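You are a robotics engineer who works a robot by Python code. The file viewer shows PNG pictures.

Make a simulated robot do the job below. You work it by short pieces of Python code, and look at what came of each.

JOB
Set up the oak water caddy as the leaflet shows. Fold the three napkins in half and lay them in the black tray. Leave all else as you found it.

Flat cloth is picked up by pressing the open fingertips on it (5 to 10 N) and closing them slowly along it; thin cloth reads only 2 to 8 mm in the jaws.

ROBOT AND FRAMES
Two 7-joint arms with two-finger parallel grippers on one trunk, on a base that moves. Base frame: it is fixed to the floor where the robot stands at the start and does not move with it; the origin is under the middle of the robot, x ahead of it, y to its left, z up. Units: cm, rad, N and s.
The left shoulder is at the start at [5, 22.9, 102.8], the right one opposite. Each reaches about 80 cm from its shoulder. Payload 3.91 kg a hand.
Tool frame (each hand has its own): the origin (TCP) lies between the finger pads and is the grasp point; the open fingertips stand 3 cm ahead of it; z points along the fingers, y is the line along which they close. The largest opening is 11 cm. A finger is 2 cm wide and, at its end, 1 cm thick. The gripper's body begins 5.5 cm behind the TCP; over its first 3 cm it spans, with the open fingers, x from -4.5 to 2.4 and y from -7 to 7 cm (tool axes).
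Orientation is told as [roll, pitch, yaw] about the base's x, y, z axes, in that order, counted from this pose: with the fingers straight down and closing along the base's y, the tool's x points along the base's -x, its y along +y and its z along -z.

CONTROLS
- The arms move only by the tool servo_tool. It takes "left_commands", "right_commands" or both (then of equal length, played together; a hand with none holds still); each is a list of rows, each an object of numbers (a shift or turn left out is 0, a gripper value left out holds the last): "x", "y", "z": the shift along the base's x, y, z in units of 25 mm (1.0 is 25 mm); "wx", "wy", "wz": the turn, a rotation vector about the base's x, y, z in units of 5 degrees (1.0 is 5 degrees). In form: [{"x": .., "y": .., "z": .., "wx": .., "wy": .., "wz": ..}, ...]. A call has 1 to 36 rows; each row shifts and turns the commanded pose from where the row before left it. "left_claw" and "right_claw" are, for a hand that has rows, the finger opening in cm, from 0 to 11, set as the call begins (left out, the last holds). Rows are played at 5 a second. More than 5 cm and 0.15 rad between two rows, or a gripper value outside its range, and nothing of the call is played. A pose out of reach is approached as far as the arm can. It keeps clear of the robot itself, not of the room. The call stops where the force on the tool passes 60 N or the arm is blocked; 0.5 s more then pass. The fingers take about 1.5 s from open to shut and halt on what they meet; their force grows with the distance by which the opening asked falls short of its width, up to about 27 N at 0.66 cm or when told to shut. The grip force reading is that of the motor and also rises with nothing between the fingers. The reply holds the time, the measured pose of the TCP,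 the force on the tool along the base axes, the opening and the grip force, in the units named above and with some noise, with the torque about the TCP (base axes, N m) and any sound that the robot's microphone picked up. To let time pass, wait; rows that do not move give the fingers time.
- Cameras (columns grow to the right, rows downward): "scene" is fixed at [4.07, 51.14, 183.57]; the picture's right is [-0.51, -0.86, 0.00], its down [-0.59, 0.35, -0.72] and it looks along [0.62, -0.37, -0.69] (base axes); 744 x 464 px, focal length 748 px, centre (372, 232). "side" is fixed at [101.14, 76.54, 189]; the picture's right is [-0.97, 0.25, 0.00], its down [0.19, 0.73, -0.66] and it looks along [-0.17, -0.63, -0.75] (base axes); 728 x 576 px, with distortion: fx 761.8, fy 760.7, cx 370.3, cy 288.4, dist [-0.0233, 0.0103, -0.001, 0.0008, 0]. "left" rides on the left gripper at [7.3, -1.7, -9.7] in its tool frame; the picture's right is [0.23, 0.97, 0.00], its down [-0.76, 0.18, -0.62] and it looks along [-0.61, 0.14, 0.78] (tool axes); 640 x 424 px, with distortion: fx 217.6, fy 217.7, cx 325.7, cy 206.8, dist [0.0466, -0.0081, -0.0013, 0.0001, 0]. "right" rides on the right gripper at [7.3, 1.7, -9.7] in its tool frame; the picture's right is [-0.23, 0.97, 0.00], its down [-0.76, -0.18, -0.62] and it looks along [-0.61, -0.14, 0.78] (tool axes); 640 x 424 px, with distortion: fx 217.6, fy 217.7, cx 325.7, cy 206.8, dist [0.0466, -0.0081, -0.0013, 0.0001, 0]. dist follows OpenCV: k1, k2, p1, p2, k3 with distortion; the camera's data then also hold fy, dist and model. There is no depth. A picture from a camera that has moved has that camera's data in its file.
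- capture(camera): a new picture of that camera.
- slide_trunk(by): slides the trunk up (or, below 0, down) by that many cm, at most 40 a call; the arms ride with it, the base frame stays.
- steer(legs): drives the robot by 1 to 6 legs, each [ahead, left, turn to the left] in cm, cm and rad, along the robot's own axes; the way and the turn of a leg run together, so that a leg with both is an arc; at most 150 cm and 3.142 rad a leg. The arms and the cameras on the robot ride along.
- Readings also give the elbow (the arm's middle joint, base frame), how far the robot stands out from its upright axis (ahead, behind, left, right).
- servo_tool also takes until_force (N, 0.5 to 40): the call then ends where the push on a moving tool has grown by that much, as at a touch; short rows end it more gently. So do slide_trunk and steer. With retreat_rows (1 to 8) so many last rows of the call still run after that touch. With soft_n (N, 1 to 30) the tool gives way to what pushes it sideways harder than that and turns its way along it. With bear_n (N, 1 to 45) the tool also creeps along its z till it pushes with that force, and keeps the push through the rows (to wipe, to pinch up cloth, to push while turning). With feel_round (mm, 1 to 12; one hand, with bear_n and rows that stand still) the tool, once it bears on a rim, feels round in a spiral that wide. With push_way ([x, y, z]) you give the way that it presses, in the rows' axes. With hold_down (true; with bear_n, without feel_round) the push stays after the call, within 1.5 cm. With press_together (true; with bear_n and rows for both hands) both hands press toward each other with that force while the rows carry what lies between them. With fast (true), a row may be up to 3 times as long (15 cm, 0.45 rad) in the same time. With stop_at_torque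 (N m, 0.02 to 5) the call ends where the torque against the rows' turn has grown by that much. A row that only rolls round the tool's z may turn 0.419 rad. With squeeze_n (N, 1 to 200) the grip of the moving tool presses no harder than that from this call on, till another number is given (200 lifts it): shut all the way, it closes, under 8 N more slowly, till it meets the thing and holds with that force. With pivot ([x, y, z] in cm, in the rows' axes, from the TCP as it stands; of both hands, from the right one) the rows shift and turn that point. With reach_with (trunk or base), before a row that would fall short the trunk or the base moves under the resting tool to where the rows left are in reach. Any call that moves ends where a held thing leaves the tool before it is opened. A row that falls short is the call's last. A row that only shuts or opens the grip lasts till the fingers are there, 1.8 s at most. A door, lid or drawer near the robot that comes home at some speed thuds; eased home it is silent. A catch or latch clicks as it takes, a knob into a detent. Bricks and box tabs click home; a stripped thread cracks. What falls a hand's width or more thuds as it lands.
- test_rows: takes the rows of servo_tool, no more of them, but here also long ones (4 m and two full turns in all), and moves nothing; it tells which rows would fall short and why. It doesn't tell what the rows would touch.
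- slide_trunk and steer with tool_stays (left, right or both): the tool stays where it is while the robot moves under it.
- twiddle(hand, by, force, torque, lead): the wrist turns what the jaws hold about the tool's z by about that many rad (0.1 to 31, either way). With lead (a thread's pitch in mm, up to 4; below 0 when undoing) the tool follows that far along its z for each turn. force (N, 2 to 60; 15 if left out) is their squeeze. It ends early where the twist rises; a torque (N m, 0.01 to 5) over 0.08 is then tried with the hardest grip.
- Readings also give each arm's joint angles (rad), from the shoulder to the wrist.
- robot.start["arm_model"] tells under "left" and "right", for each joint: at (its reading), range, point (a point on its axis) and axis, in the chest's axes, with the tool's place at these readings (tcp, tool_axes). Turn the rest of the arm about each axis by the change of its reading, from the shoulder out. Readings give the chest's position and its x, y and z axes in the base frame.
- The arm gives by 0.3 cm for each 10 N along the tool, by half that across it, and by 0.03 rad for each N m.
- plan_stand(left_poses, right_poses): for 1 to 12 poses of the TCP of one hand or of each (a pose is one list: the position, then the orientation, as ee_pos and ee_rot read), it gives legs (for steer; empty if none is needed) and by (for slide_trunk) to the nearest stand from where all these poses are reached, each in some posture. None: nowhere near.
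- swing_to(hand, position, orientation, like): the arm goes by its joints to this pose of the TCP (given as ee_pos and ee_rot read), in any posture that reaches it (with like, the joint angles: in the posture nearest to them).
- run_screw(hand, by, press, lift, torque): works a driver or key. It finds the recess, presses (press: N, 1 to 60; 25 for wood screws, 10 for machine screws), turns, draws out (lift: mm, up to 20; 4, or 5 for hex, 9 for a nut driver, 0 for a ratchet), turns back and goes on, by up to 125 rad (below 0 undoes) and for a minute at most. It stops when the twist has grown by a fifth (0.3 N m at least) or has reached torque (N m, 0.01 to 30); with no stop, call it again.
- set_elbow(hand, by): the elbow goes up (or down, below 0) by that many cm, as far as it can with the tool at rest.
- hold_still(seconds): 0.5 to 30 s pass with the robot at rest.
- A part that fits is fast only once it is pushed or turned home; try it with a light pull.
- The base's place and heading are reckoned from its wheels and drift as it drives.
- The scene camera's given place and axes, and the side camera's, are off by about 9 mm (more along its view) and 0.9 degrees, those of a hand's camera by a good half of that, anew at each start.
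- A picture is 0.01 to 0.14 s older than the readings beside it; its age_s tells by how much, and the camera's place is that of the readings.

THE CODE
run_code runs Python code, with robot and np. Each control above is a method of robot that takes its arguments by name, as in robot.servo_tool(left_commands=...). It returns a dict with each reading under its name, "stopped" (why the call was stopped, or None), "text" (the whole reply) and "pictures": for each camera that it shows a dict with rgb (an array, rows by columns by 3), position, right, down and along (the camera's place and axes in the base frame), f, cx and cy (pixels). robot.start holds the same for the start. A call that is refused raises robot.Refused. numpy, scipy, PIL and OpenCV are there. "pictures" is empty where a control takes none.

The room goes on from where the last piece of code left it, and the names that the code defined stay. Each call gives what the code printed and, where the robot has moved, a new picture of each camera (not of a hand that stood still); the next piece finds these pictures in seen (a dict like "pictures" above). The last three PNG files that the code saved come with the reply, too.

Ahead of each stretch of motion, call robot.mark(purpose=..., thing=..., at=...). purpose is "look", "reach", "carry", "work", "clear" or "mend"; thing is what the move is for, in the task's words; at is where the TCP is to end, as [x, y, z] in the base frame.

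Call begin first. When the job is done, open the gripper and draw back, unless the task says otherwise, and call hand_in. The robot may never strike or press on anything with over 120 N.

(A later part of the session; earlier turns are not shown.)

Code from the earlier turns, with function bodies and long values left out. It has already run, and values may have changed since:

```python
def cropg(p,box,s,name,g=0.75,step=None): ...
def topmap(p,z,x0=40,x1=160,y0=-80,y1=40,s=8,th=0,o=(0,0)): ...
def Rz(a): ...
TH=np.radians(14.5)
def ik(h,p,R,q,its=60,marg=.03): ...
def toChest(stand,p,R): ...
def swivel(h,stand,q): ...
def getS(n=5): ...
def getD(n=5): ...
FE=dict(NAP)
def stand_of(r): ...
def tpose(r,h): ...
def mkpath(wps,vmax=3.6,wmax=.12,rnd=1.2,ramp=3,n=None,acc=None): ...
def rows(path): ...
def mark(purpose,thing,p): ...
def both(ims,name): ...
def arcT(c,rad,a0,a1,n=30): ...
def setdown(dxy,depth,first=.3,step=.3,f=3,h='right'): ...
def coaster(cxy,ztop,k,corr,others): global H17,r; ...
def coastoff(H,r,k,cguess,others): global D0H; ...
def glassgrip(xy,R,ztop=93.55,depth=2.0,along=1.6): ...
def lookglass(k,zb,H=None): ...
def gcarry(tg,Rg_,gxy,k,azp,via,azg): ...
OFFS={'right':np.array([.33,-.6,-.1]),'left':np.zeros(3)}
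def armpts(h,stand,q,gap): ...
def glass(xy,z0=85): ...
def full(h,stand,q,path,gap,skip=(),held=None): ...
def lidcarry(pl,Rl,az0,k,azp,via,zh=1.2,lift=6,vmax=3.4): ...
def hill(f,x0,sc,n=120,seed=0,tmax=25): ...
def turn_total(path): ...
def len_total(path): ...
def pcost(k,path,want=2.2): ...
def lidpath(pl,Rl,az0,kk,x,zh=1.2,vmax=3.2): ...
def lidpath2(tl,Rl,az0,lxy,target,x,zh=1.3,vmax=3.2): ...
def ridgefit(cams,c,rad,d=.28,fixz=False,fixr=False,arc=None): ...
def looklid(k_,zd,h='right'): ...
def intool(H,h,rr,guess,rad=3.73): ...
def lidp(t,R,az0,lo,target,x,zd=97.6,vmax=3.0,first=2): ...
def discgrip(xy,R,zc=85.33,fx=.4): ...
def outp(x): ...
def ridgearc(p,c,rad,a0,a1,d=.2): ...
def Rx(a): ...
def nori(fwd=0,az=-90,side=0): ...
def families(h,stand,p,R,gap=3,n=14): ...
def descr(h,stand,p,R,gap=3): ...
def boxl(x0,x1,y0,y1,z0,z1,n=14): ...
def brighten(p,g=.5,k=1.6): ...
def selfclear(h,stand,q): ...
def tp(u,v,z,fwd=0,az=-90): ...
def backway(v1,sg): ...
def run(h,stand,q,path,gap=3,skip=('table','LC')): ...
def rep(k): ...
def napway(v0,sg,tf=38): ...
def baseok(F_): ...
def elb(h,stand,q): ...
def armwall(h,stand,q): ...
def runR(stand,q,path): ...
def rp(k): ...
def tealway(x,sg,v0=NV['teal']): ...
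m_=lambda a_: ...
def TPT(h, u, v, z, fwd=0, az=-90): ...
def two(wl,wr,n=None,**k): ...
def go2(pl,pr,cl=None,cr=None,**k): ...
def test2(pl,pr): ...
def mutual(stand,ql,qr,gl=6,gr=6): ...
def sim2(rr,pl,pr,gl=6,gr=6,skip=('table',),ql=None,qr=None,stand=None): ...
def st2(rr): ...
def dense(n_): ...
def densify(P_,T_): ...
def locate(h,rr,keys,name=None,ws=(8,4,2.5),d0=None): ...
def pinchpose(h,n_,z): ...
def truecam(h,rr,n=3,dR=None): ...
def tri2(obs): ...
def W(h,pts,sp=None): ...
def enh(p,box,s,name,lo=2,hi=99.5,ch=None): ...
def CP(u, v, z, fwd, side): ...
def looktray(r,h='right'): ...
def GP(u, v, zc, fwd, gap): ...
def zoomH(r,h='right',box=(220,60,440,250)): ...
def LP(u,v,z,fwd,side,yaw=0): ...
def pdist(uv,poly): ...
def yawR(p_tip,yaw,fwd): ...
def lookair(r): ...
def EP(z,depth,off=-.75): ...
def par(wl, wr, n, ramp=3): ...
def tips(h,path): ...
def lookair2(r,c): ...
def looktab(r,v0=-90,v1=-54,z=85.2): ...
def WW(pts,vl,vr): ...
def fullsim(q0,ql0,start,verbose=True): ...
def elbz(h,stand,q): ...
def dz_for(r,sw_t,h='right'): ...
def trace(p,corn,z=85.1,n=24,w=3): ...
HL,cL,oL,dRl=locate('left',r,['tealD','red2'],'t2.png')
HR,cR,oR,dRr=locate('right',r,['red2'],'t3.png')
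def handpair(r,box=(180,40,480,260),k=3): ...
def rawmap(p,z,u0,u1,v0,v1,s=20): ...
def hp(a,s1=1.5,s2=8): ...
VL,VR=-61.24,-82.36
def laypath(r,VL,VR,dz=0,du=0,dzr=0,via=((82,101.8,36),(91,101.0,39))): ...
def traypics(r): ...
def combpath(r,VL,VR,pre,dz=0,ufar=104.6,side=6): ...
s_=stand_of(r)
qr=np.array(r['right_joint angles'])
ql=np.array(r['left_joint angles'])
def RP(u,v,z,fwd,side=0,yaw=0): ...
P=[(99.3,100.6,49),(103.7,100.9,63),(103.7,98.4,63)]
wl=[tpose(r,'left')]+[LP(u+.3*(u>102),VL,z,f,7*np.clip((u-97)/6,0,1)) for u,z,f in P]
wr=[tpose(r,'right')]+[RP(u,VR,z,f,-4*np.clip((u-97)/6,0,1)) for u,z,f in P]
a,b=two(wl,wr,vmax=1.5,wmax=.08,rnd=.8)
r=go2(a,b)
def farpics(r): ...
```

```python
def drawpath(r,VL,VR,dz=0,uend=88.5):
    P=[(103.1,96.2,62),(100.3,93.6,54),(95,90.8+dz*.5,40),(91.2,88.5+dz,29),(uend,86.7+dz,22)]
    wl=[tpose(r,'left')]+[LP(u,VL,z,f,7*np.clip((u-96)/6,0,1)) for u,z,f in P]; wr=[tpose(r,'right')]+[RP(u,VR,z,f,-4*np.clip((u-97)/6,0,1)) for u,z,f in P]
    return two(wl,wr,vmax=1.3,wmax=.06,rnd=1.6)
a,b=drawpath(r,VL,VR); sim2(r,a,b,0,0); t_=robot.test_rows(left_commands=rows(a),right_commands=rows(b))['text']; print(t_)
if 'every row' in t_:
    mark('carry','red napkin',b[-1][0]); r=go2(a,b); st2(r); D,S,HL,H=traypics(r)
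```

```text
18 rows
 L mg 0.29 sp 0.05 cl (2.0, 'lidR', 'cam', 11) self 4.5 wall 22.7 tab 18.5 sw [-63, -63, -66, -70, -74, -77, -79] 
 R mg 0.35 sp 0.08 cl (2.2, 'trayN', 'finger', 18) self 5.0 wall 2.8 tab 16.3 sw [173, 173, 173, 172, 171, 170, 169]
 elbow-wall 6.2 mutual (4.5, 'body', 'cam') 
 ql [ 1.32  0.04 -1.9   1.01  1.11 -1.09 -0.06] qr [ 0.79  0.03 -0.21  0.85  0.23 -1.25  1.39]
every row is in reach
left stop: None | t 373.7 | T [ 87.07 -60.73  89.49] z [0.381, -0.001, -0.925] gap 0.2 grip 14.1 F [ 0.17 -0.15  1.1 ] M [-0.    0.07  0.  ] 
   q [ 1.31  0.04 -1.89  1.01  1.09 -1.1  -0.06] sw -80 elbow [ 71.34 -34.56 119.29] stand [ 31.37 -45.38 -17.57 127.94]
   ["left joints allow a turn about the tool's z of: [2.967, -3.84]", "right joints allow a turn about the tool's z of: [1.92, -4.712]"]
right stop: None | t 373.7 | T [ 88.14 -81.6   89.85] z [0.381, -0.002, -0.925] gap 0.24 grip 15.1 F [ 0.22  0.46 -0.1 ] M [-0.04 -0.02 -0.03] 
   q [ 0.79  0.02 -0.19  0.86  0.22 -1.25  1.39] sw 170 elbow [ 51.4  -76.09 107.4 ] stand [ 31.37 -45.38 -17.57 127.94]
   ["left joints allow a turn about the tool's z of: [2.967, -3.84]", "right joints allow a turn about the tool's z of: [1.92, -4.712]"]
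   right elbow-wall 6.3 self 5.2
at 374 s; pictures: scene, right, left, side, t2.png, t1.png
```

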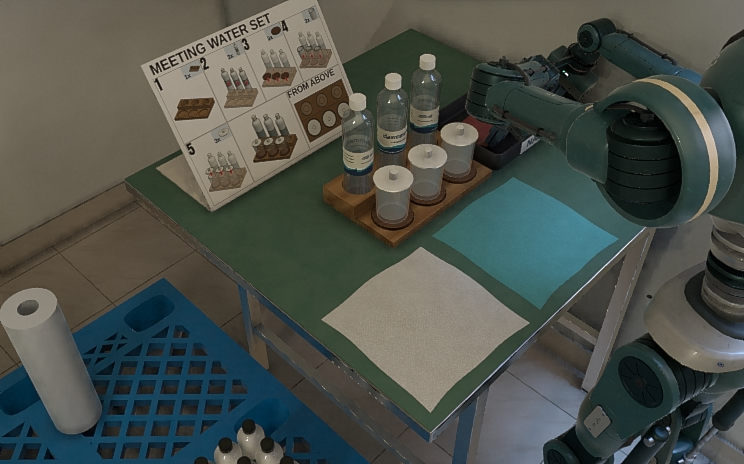

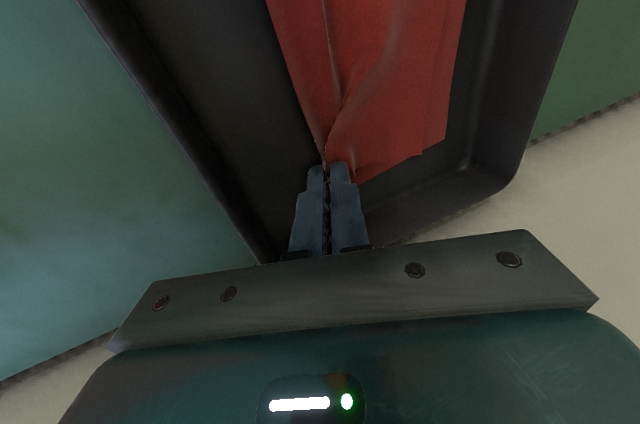

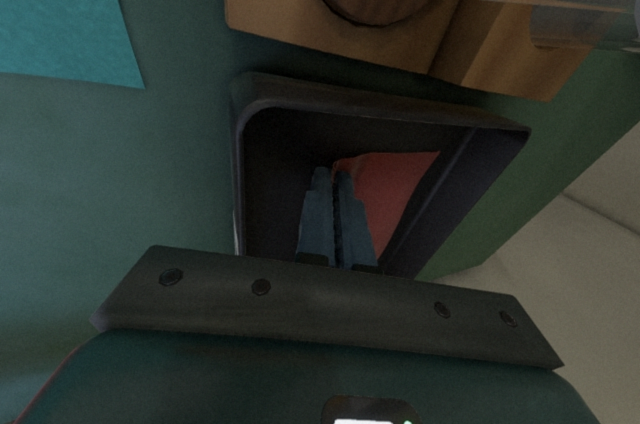

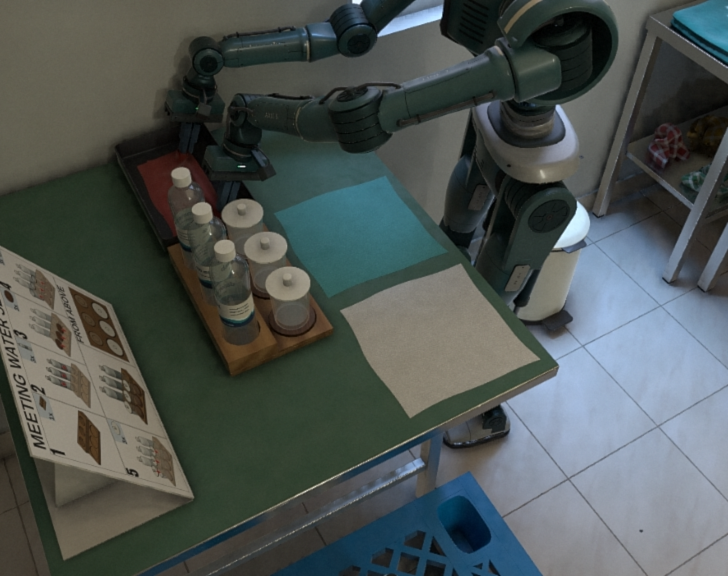

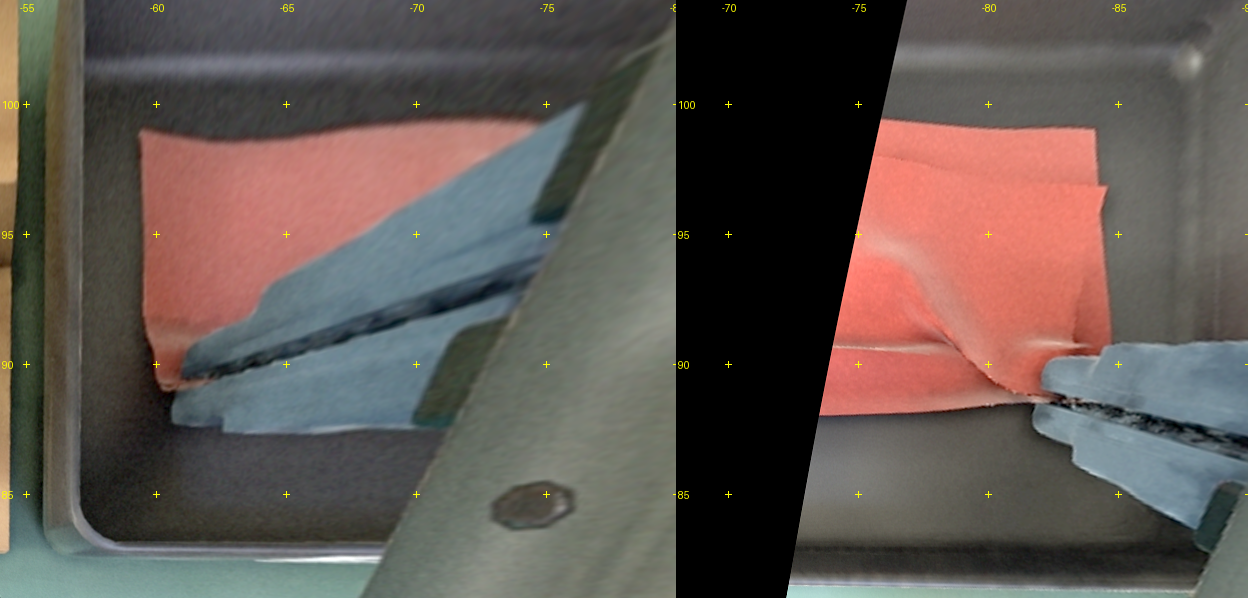

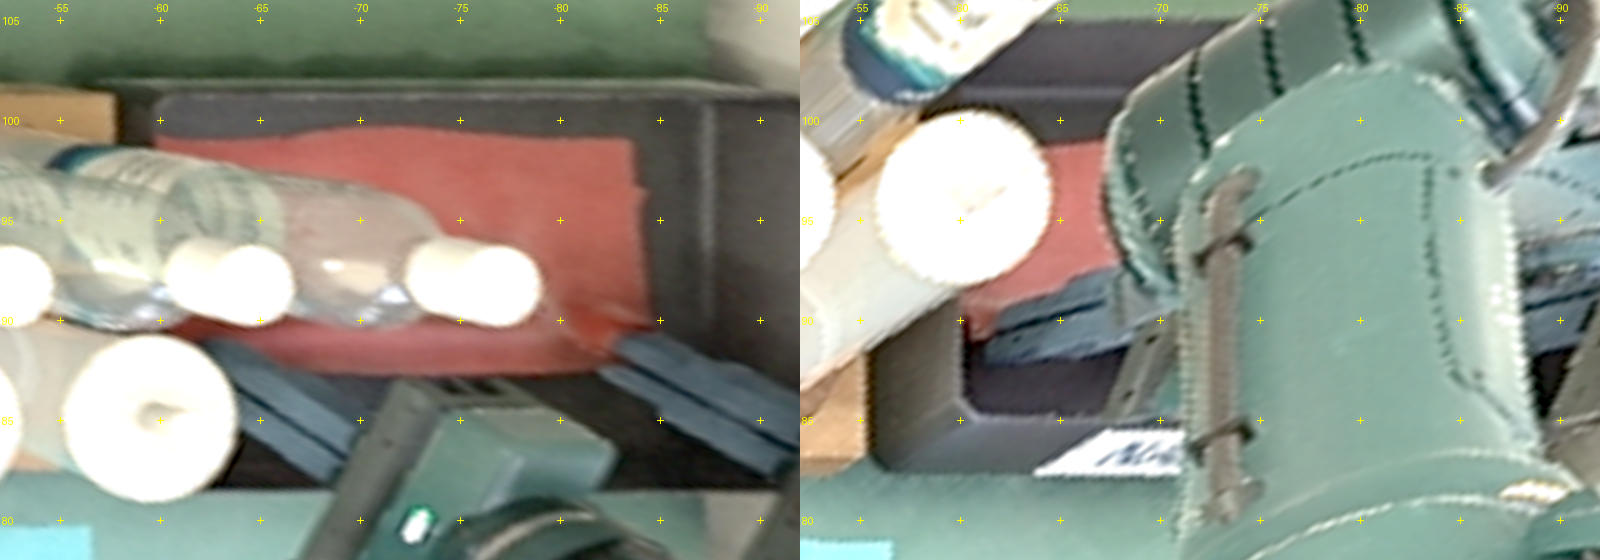

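```python
def release(r,VL,VR,dz=0,g=2.2):
    P=[(88.2,86.9+dz,22),(87.6,87.9+dz,22),(87.0,91,22),(84.5,94.5,22)]
    wl=[tpose(r,'left')]+[LP(u,VL,z,f,0) for u,z,f in P]; wr=[tpose(r,'right')]+[RP(u,VR,z,f) for u,z,f in P]
    a,b=two(wl,wr,vmax=1.6,rnd=1.0,ramp=3); return [a[0]]+a,[b[0]]+b
a,b=release(r,VL,VR); sim2(r,a,b,2.2,2.2)
mark('clear','red napkin',b[-1][0]); r=go2(a,b,2.2,2.2); st2(r); D,S,HL,H=traypics(r)
```

```text
10 rows
 L mg 0.44 sp 0.06 cl (0.9, 'trayN', 'finger', 4) self 5.8 wall 24.0 tab 18.8 sw [-80, -80, -80, -80] 
 R mg 0.42 sp 0.07 cl (0.9, 'trayN', 'finger', 4) self 5.2 wall 2.8 tab 14.6 sw [170, 170, 170, 170]
 elbow-wall 5.8 mutual (6.0, 'body', 'cam') 
 ql [ 1.46  0.13 -1.84  1.34  1.12 -1.28  0.09] qr [ 0.7   0.07 -0.17  1.29  0.24 -1.59  1.43]
left stop: None | t 376.2 | T [ 83.   -60.81  97.32] z [0.373, 0.002, -0.928] gap 2.21 grip 0.0 F [-0.32 -0.02  0.9 ] M [0.   0.01 0.  ] 
   q [ 1.46  0.13 -1.85  1.34  1.13 -1.28  0.09] sw -80 elbow [ 73.02 -32.42 124.1 ] stand [ 31.35 -45.4  -17.57 128.01]
   ["left joints allow a turn about the tool's z of: [3.142, -3.84]", "right joints allow a turn about the tool's z of: [1.92, -4.887]"]
right stop: None | t 376.2 | T [ 84.24 -81.65  97.67] z [0.375, 0.005, -0.927] gap 2.14 grip 0.1 F [-0.12 -0.07 -0.3 ] M [ 0.01 -0.04 -0.02] 
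   q [ 0.7   0.09 -0.19  1.29  0.27 -1.58  1.45] sw 168 elbow [ 48.97 -77.53 105.69] stand [ 31.35 -45.4  -17.57 128.01]
   ["left joints allow a turn about the tool's z of: [3.142, -3.84]", "right joints allow a turn about the tool's z of: [1.92, -4.887]"]
   right elbow-wall 5.4 self 5.6
at 376 s; pictures: scene, right, left, side, t2.png, t1.png
```

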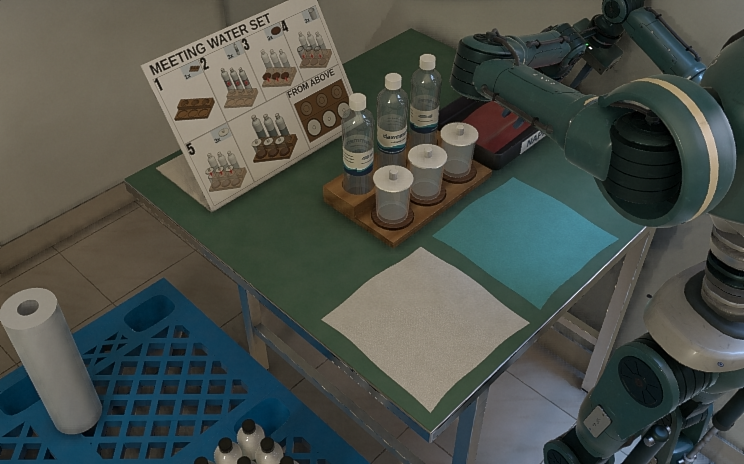

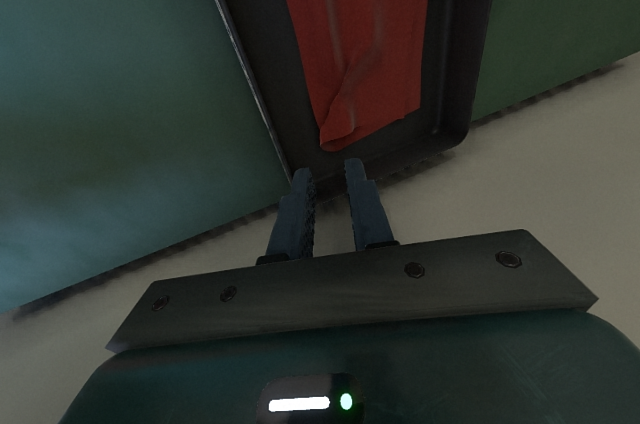

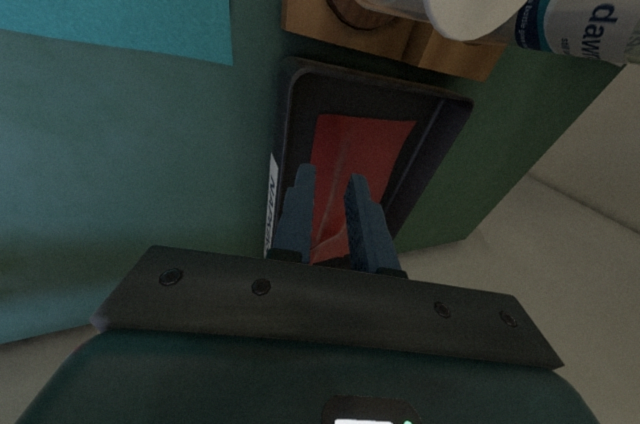

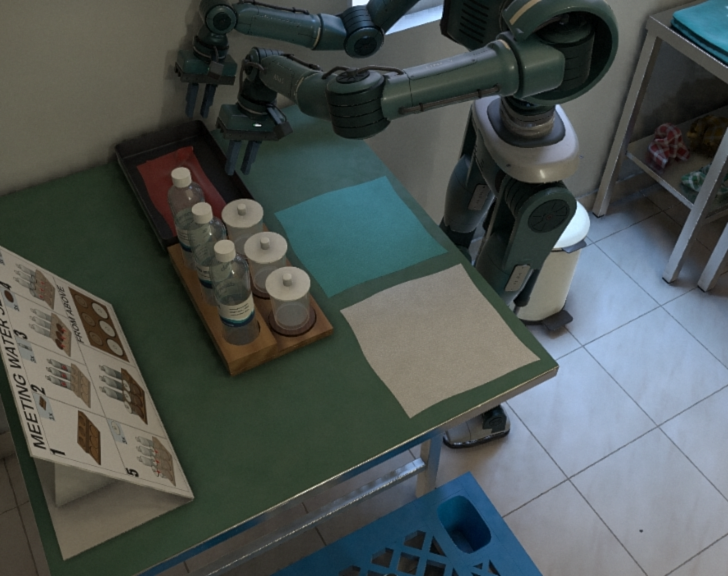

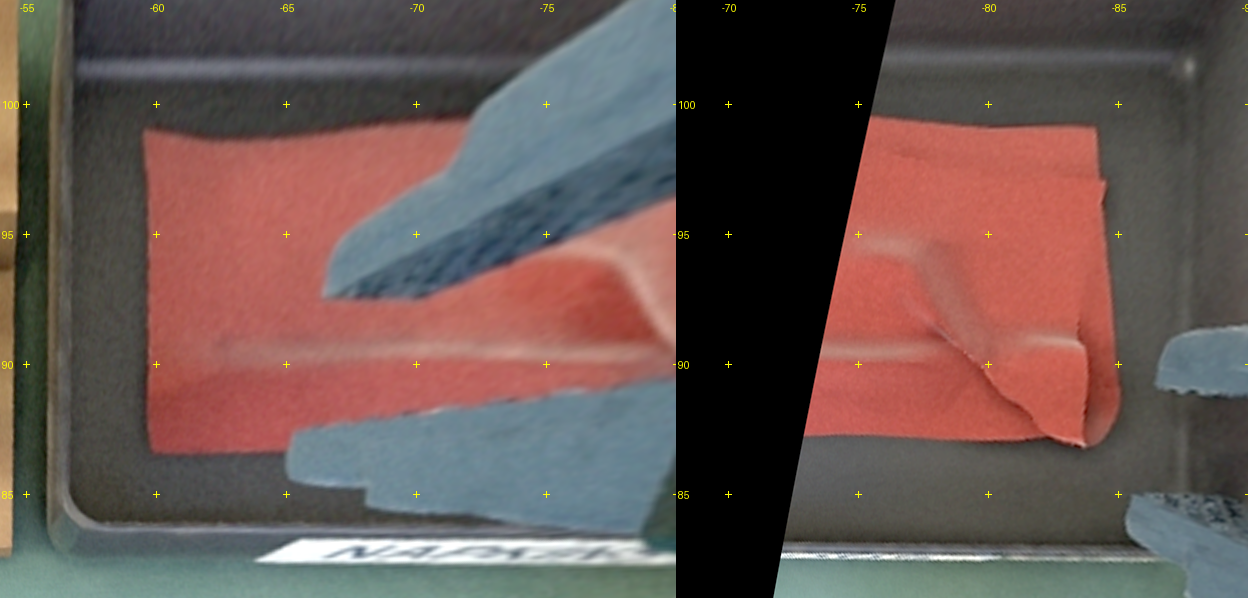

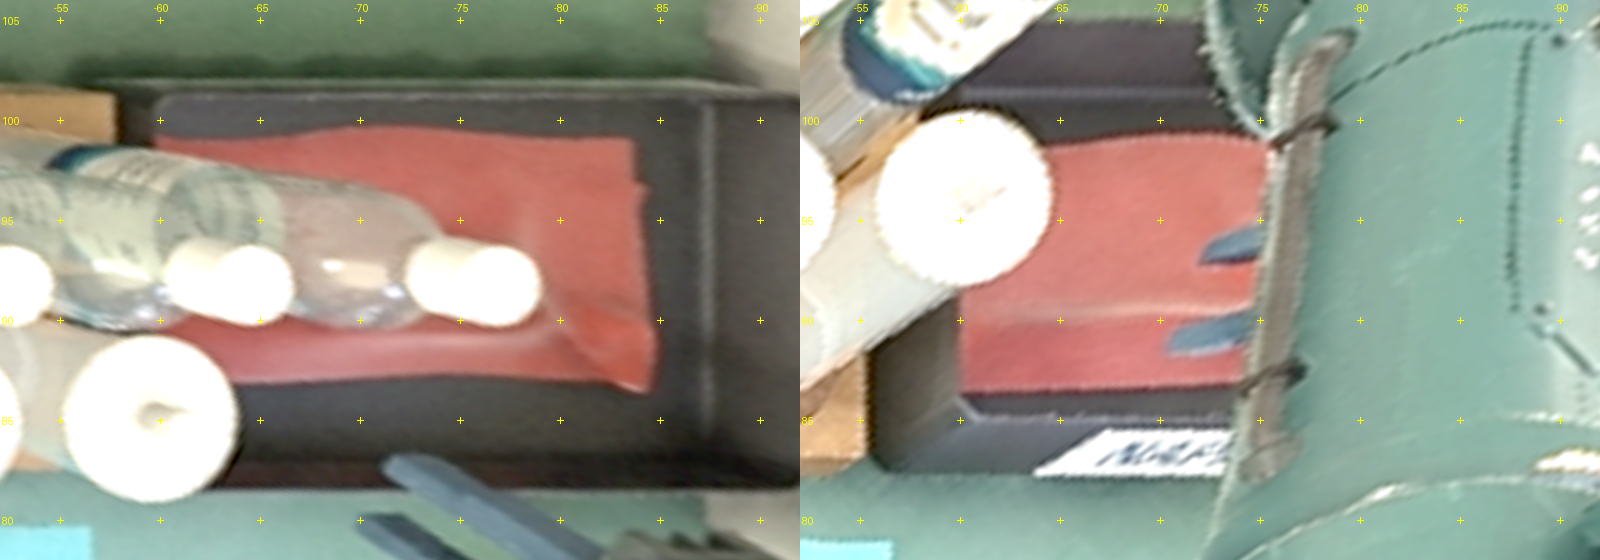

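```python
def ends(key):
    P=FE[key][0]; T_=FE[key][1]; c=P.mean(0); side=np.abs(T_[:,0])>.7; out={}
    for nm,sg in(('left',1),('right',-1)):
        e=P[side&((P[:,1]-c[1])*sg>0)]; f=P[~side&(P[:,0]>c[0])]; n_=P[~side&(P[:,0]<c[0])]
        def at(Q,v): 
            i=np.argsort(np.abs(Q[:,1]-v))[:6]; return np.polyval(np.polyfit(Q[i,1],Q[i,0],1),v)
        v0=e[np.abs(e[:,0]-c[0])<3,1]; vp=v0.mean()-sg*1.4; out[nm]=(round(at(f,vp),2),round(at(n_,vp),2),round((at(f,vp)+at(n_,vp))/2,2),round(v0.min(),2),round(v0.max(),2))
    return out
print(ends('tealD')); print(ends('whiteD'))
s_=stand_of(r)
TL,TR=(67.35,-33.9),(66.95,-56.1)
wl=[tpose(r,'left'),LP(75,-57,95,18,0),LP(69,-42,93,6,0),TPT('left',*TL,89.2,0.2)]; wr=[tpose(r,'right'),RP(76,-78.5,95,22),RP(69,-64,93,17),TPT('right',*TR,89.2,9)]
a,b=two(wl,wr,vmax=3.2,rnd=2.5); x,y=sim2(r,a,b,4,4); print(rp(runR(s_,np.array(r['right_joint angles']),b)))
c,d=two([a[-1],TPT('left',*TL,85.3,.2)],[b[-1],TPT('right',*TR,85.35,.7)],vmax=1.6,wmax=.06); x,y=sim2(r,c,d,4,4,ql=x,qr=y)
def carry(pl0,pr0,TL,TR,VC=-71.8,zt=101.0):
    sp=TL[1]-TR[1]-.25; v0=(TL[1]+TR[1])/2; P=[(TL[0]+.5,v0,88.5,9),(69,v0,95,23),(72,v0-4,99,30),(77,VC+3,zt,36),(86,VC,zt,42),(97,VC,zt,54),(103.7,VC,zt-.1,63),(103.7,VC,98.4,63)]
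    wl=[pl0]+[LP(u+.3*(u>102),v+sp/2,z,f,7*np.clip((u-90)/10,0,1)) for u,v,z,f in P]; wr=[pr0]+[RP(u,v-sp/2,z,f,-4*np.clip((u-97)/6,0,1)) for u,v,z,f in P]
    return two(wl,wr,vmax=2.8,wmax=.08,rnd=1.3)
e,f=carry(c[-1],d[-1],TL,TR); sim2(r,e,f,0,0,ql=x,qr=y); print(rp(runR(s_,y,f)))
```

```text
{'left': (np.float64(79.86), np.float64(55.0), np.float64(67.43), np.float64(-32.53), np.float64(-32.08)), 'right': (np.float64(79.42), np.float64(54.27), np.float64(66.85), np.float64(-57.8), np.float64(-57.37))}
{'left': (np.float64(79.94), np.float64(55.03), np.float64(67.49), np.float64(-3.97), np.float64(-3.54)), 'right': (np.float64(79.4), np.float64(54.31), np.float64(66.86), np.float64(-29.27), np.float64(-28.94))}
15 rows
 L mg 0.28 sp 0.12 cl (4.4, 'trayN', 'finger', 0) self 6.7 wall 23.9 tab 23.0 sw [-80, -81, -82, -82, -79, -76] 
 R mg 0.08 sp 0.12 cl (2.7, 'wall', 'wrist', 0) self -0.3 wall 2.7 tab 12.9 sw [168, 168, 169, 173, 178, -178]
 elbow-wall 5.4 mutual (6.1, 'body', 'cam') 
 ql [ 1.41  1.01 -2.05  2.23  1.08 -1.16  0.09] qr [ 0.2  -0.18 -0.64  1.8  -0.08 -1.92  1.89]
mg 0.08 sp 0.12 self -0.3 wall 5.4 sw [168, 168, 168, 169, 172, 175, 178, 181]
6 rows
 L mg 0.28 sp 0.03 cl (10.0, 'lidL', 'body', 3) self 11.7 wall 51.3 tab 19.4 sw [-76, -75, -74] 
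 R mg 0.09 sp 0.06 cl (10.1, 'trayL', 'body', 6) self -0.3 wall 15.0 tab 12.3 sw [-178, -178, -177]
 elbow-wall 15.0 mutual (7.1, 'body', 'cam') 
 ql [ 1.32  0.96 -2.08  2.14  1.   -1.08  0.11] qr [ 0.25 -0.21 -0.6   1.6  -0.04 -1.91  1.88]
28 rows
 L FAIL 
 R mg 0.10 sp 0.20 cl (2.4, 'wall', 'wrist', 21) self -0.2 wall 2.4 tab 12.3 sw [-177, -178, 179, 175, 172, 169, 169, 170, 172, 172]
mg 0.10 sp 0.20 self -0.2 wall 5.4 sw [183, 182, 181, 179, 176, 174, 172, 170, 168, 169, 170, 171, 172, 172, 172]
at 376 s; pictures: none, as the robot has not moved
```

```python
q=x.copy()
for i,(p,R) in enumerate(e):
    q,err=ik('left',*toChest(s_,p,R),q,25); print(i,(p+3*R[:,2]).round(1),q.round(2),round(err,3),int(swivel('left',s_,q)),round(selfclear('left',s_,q),1)) if i%2==0 or err>.01 else None
```

```text
0 [ 67.  -33.4  85.3] [ 1.32  0.96 -2.08  2.14  1.   -1.08  0.11] 0.0 -74 11.7
2 [ 67.2 -33.5  86.4] [ 1.33  0.97 -2.08  2.2   0.94 -1.12  0.16] 0.0 -75 11.8
4 [ 67.7 -33.6  89.7] [ 1.37  1.   -2.07  2.34  0.79 -1.24  0.29] 0.0 -78 11.9
6 [ 68.6 -33.7  93.9] [ 1.42  1.02 -2.06  2.47  0.67 -1.39  0.38] 0.0 -80 11.6
7 [ 69.4 -34.6  95.9] [ 1.43  0.98 -2.02  2.48  0.67 -1.46  0.4 ] 0.012 -81 10.8
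8 [ 70.7 -36.3  97.7] [ 1.46  0.92 -1.97  2.48  0.68 -1.53  0.43] 0.004 -83 9.9
10 [ 72.5 -41.   99.4] [ 1.48  0.74 -1.9   2.39  0.75 -1.6   0.48] 0.0 -84 9.3
12 [ 73.9 -46.4  99.9] [ 1.48  0.55 -1.85  2.24  0.8  -1.64  0.5 ] 0.0 -85 9.8
14 [ 75.3 -51.8 100.5] [ 1.48  0.38 -1.81  2.07  0.83 -1.65  0.48] 0.0 -85 8.7
16 [ 77.1 -56.8 100.9] [ 1.48  0.24 -1.79  1.88  0.84 -1.64  0.44] 0.0 -85 7.7
18 [ 81.9 -59.1 101. ] [ 1.49  0.19 -1.8   1.7   0.8  -1.55  0.35] 0.0 -83 7.3
20 [ 87.5 -60.3 101. ] [ 1.49  0.15 -1.83  1.51  0.74 -1.46  0.26] 0.0 -81 7.0
22 [ 93.3 -60.4 101. ] [ 1.49  0.11 -1.88  1.31  0.66 -1.36  0.18] 0.0 -77 6.6
24 [ 99.  -60.4 101. ] [ 1.46  0.05 -1.94  1.07  0.58 -1.23  0.13] 0.0 -74 6.0
26 [103.2 -60.4  99.8] [ 1.39 -0.03 -1.98  0.82  0.5  -1.09  0.11] 0.0 -72 5.2
28 [103.7 -60.4  98.4] [ 1.36 -0.07 -2.    0.74  0.47 -1.05  0.12] 0.0 -72 4.9
at 376 s; pictures: none, as the robot has not moved
```

```python
TL,TR=(67.43,-33.85),(66.85,-56.05)
wl=[tpose(r,'left'),LP(75,-57,95,18,0),LP(69,-42,93,6,0),TPT('left',*TL,89.2,0.2)]; wr=[tpose(r,'right'),RP(76,-78.5,95,22),RP(69,-64,93,17),TPT('right',*TR,89.2,9)]
a,b=two(wl,wr,vmax=3.2,rnd=2.5); t_=robot.test_rows(left_commands=rows(a),right_commands=rows(b))['text']; print(t_)
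if 'every row' in t_:
    mark('reach','teal napkin',b[-1][0]); r=go2(a,b,4,4); st2(r)
    HL,cL,oL,dRl=locate('left',r,['tealD','whiteD'],'t2.png'); HR,cR,oR,dRr=locate('right',r,['tealD'],'t3.png')
    both([topmap(brighten(cL,.9,1.2),85.05,52,83,-42,-24,27),topmap(brighten(cR,.9,1.2),85.05,52,83,-62,-44,27)],'t1.png')
```

```text
every row is in reach
left stop: None | t 379.7 | T [ 67.05 -33.39  92.26] z [0.009, -0.002, -1.0] gap 4.01 grip 0.1 F [ 0.07 -0.12  1.2 ] M [ 0.    0.01 -0.01] 
   q [ 1.43  1.   -2.08  2.24  1.08 -1.15  0.1 ] sw -75 elbow [ 67.66  -6.35 124.49] stand [ 31.37 -45.41 -17.57 127.94]
   ["left joints allow a turn about the tool's z of: [3.142, -2.967]", "right joints allow a turn about the tool's z of: [0.0, -6.109]"]
right stop: None | t 379.7 | T [ 67.16 -55.22  92.51] z [0.153, -0.004, -0.988] gap 4.05 grip 0.0 F [-0.12 -0.07 -0.3 ] M [ 0.01 -0.02  0.  ] 
   q [ 0.3  -0.07 -0.76  1.8   0.09 -1.93  2.06] sw 170 elbow [ 40.42 -68.61  98.91] stand [ 31.37 -45.41 -17.57 127.94]
   ["left joints allow a turn about the tool's z of: [3.142, -2.967]", "right joints allow a turn about the tool's z of: [0.0, -6.109]"]
   right elbow-wall 15.0 self 2.8
left n 153 res 0.30 true-told tips [ 0.5  -0.58 -0.04] rot deg [ 0.14 -0.03 -0.61]
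right n 72 res 0.20 true-told tips [-0.45 -0.76 -0.32] rot deg [-0.44  0.08 -0.54]
at 380 s; pictures: scene, right, left, side, t2.png, t3.png, t1.png
```

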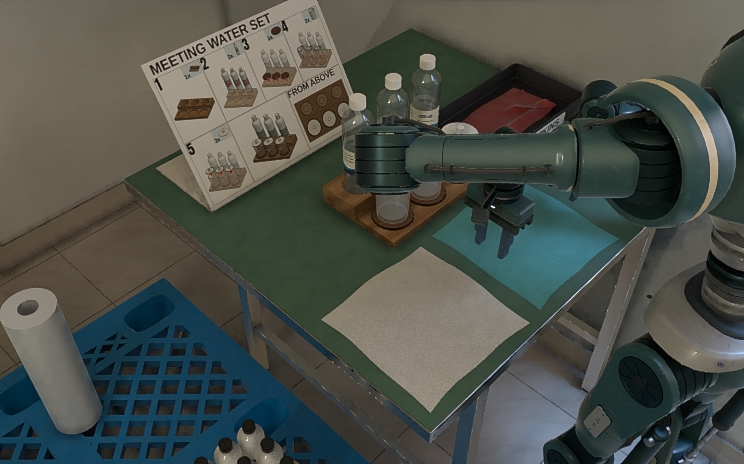

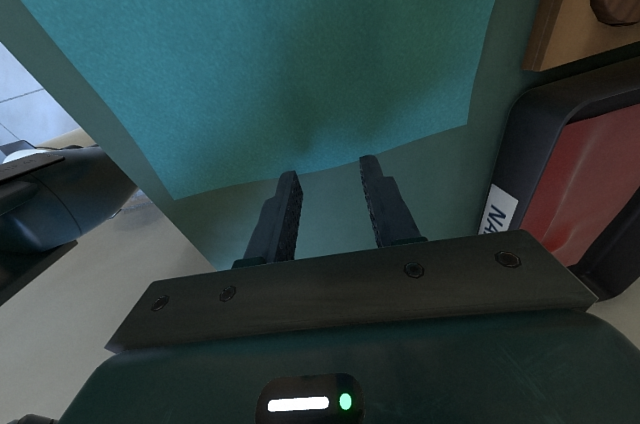

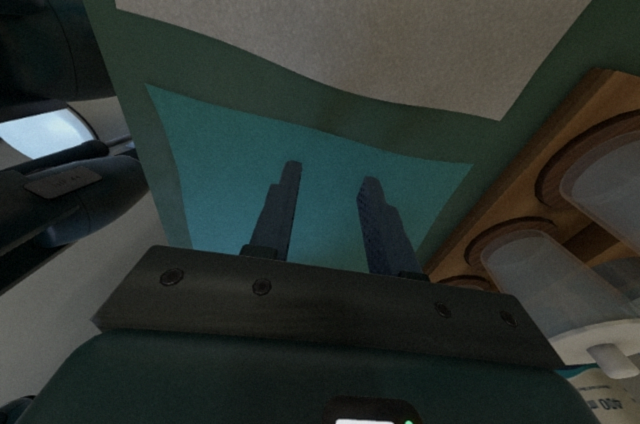

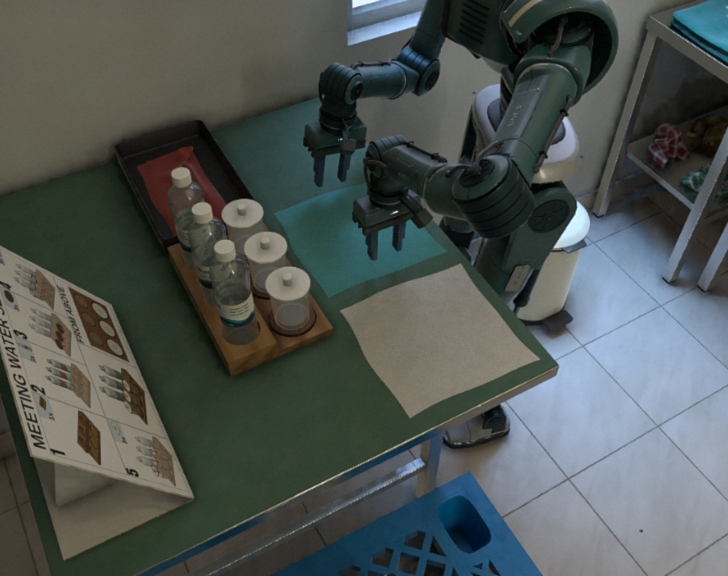

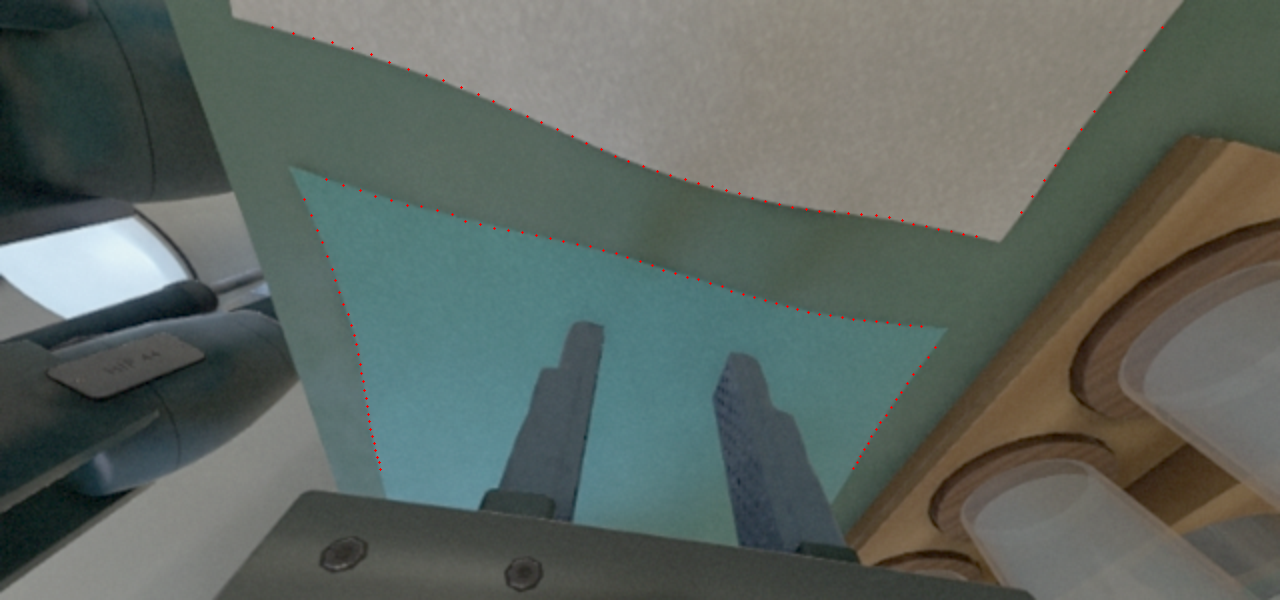

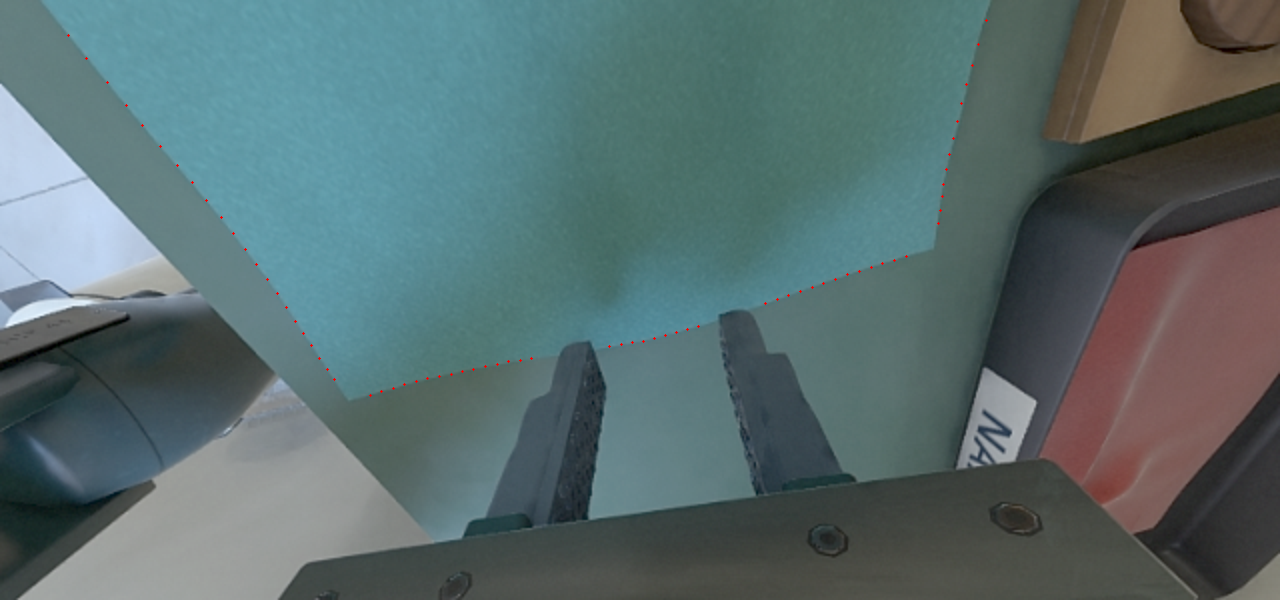

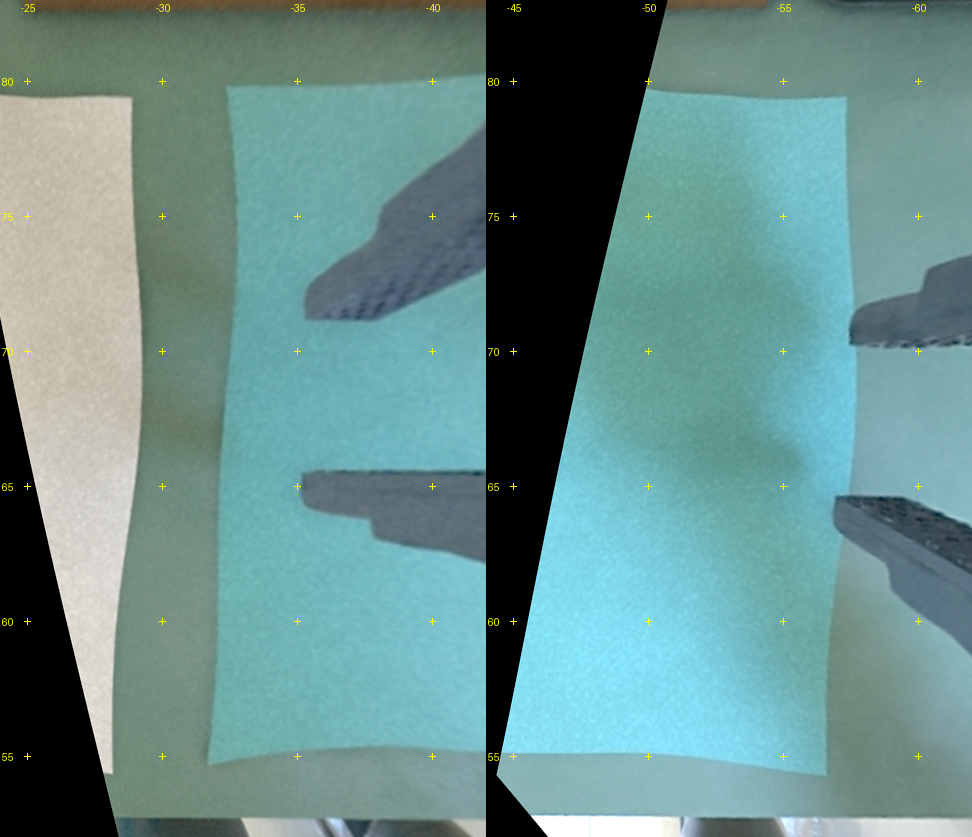

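```python
OF_tray={'left':OFFS['left'].copy(),'right':OFFS['right'].copy()}
OFFS['left']=np.array([.5,-.58,-.02]); OFFS['right']=np.array([-.45,-.76,-.36])
TL,TR=(67.33,-34.0),(66.85,-56.0)
F0={h:(Rz(-TH)@r[h+'_force'],Rz(-TH)@r[h+'_ft_torque']) for h in('left','right')}
c,d=two([tpose(r,'left'),TPT('left',*TL,85.25,.2)],[tpose(r,'right'),TPT('right',*TR,85.35,.7)],vmax=1.6,wmax=.06); sim2(r,c,d,4,4)
mark('reach','teal napkin',d[-1][0]); r=go2(c,d)
r=robot.servo_tool(left_commands=[{}]*4,right_commands=[{}]*4,bear_n=7); st2(r)
def balance(r):
    for h in('left','right'):
        F=Rz(-TH)@r[h+'_force']-F0[h][0]; M=Rz(-TH)@r[h+'_ft_torque']-F0[h][1]
        print(h,tips(h,[tpose(r,h)])[0].round(2),'F',F.round(1),'load centre u %.1f v %.1f cm'%(100*(-.03*F[0]-M[1])/F[2],100*(M[0]-.03*F[1])/F[2]))
balance(r); HL,H=handpair(r)
```

```text
6 rows
 L mg 0.27 sp 0.03 cl (10.0, 'lidL', 'body', 2) self 11.7 wall 51.2 tab 19.4 sw [-75, -74, -73] 
 R mg 0.08 sp 0.05 cl (10.2, 'trayL', 'body', 6) self 2.6 wall 15.0 tab 12.0 sw [170, 170, 170]
 elbow-wall 15.0 mutual (6.9, 'body', 'cam') 
 ql [ 1.34  0.95 -2.11  2.15  1.   -1.07  0.12] qr [ 0.32 -0.1  -0.73  1.62  0.15 -1.91  2.04]
left stop: None | t 382.5 | T [ 66.82 -33.36  87.94] z [-0.002, -0.002, -1.0] gap 4.01 grip 0.1 F [0.25 1.38 7.6 ] M [ 0.04  0.12 -0.04] 
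   q [ 1.33  0.95 -2.1   2.14  1.   -1.06  0.11] sw -73 elbow [ 68.08  -7.49 122.3 ] stand [ 31.29 -45.39 -17.57 127.97]
   ['left_mean force: [0.07, 0.28, 2.55]', 'right_mean force: [-0.42, -0.6, 4.79]', "left joints allow a turn about the tool's z of: [3.316, -3.142]", "right joints allow a turn about the tool's z of: [0.175, -5.76]"]
right stop: None | t 382.5 | T [ 67.24 -55.24  88.36] z [0.014, 0.002, -1.0] gap 4.05 grip 0.0 F [-0.86 -0.91  8.5 ] M [-0.04  0.02 -0.02] 
   q [ 0.35 -0.06 -0.77  1.61  0.2  -1.89  2.08] sw 167 elbow [ 41.52 -69.1   99.51] stand [ 31.29 -45.39 -17.57 127.97]
   ['left_mean force: [0.07, 0.28, 2.55]', 'right_mean force: [-0.42, -0.6, 4.79]', "left joints allow a turn about the tool's z of: [3.316, -3.142]", "right joints allow a turn about the tool's z of: [0.175, -5.76]"]
   right elbow-wall 14.6 self 2.9
left [ 67.31 -33.95  84.92] F [0.2 1.5 6.4] load centre u -1.9 v -0.1 cm
right [ 66.83 -55.99  85.  ] F [-0.7 -0.8  8.8] load centre u -0.3 v -0.3 cm
at 383 s; pictures: scene, right, left, side, t2.png
```

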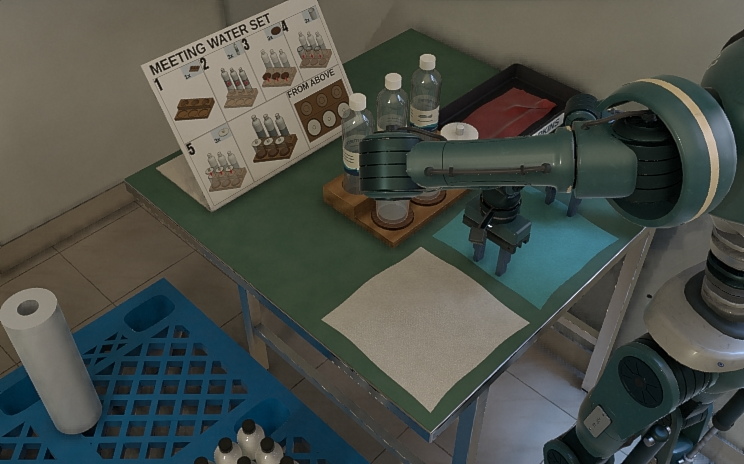

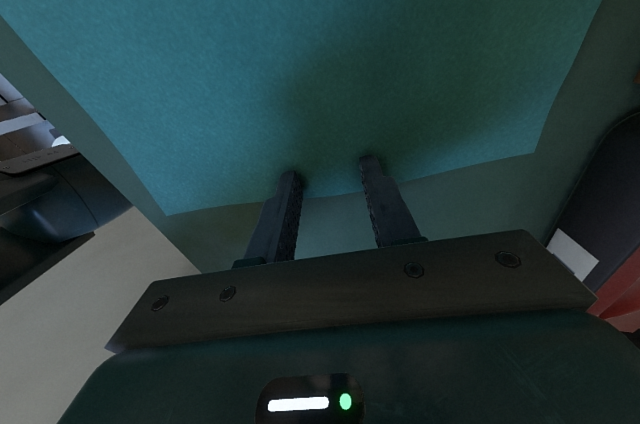

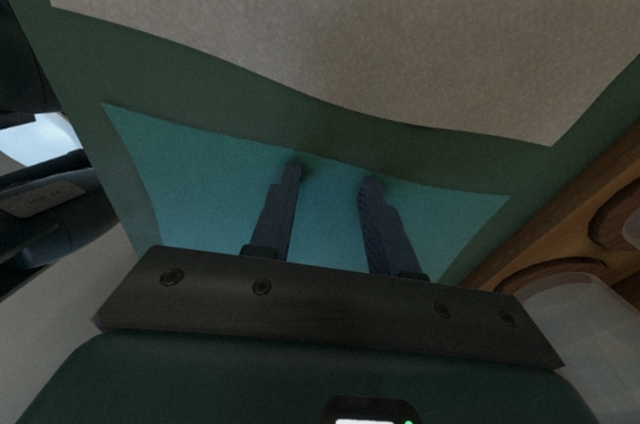

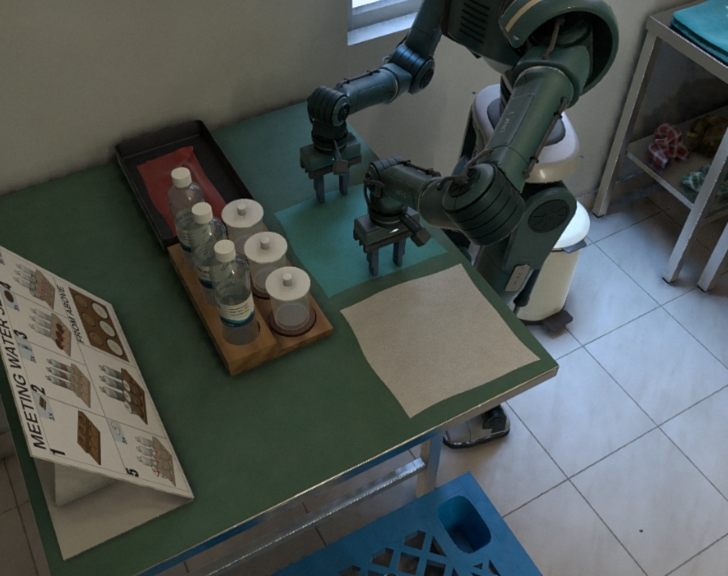

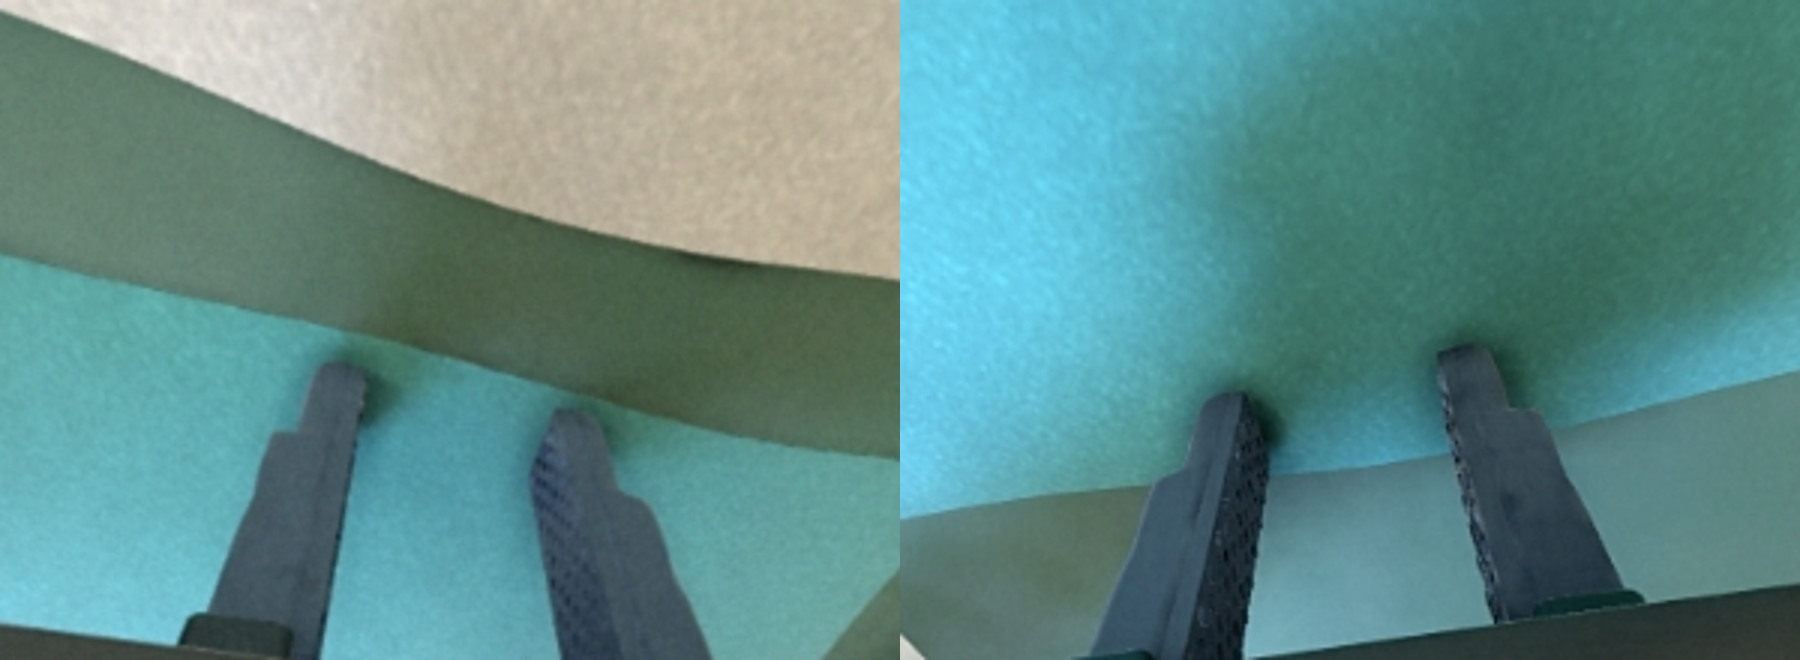

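```python
def lev(deg): return {'wx':-np.sin(TH)*deg/5,'wy':np.cos(TH)*deg/5}   # + lowers the far finger
mark('work','teal napkin',tpose(r,'right')[0])
r=robot.servo_tool(left_commands=[lev(.45)]+[{}]*9,right_commands=[{}]*10,left_claw=0,right_claw=0,bear_n=7,squeeze_n=18); st2(r)
HL,H=handpair(r); D,S=looktab(r,-63,-27)
```

```text
left stop: None | t 384.7 | T [ 66.89 -33.41  87.95] z [-0.007, -0.004, -1.0] gap 0.0 grip 1.6 F [ 0.61 -0.05  6.3 ] M [-0.06  0.01 -0.01] 
   q [ 1.33  0.95 -2.1   2.13  1.01 -1.06  0.1 ] sw -73 elbow [ 68.06  -7.58 122.31] stand [ 31.32 -45.39 -17.57 127.95]
   ['left_mean force: [0.55, 0.44, 6.67]', 'right_mean force: [-0.37, 0.16, 6.81]', "left joints allow a turn about the tool's z of: [3.316, -3.142]", "right joints allow a turn about the tool's z of: [0.0, -5.76]"]
right stop: None | t 384.7 | T [ 67.25 -55.22  88.37] z [0.018, 0.007, -1.0] gap 0.2 grip 16.7 F [0.03 0.51 6.4 ] M [ 0.06 -0.01 -0.01] 
   q [ 0.35 -0.06 -0.77  1.62  0.2  -1.89  2.07] sw 167 elbow [ 41.41 -69.17  99.41] stand [ 31.32 -45.39 -17.57 127.95]
   ['left_mean force: [0.55, 0.44, 6.67]', 'right_mean force: [-0.37, 0.16, 6.81]', "left joints allow a turn about the tool's z of: [3.316, -3.142]", "right joints allow a turn about the tool's z of: [0.0, -5.76]"]
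   right elbow-wall 14.6 self 3.0
at 385 s; pictures: scene, right, left, side, t2.png, t1.png
```

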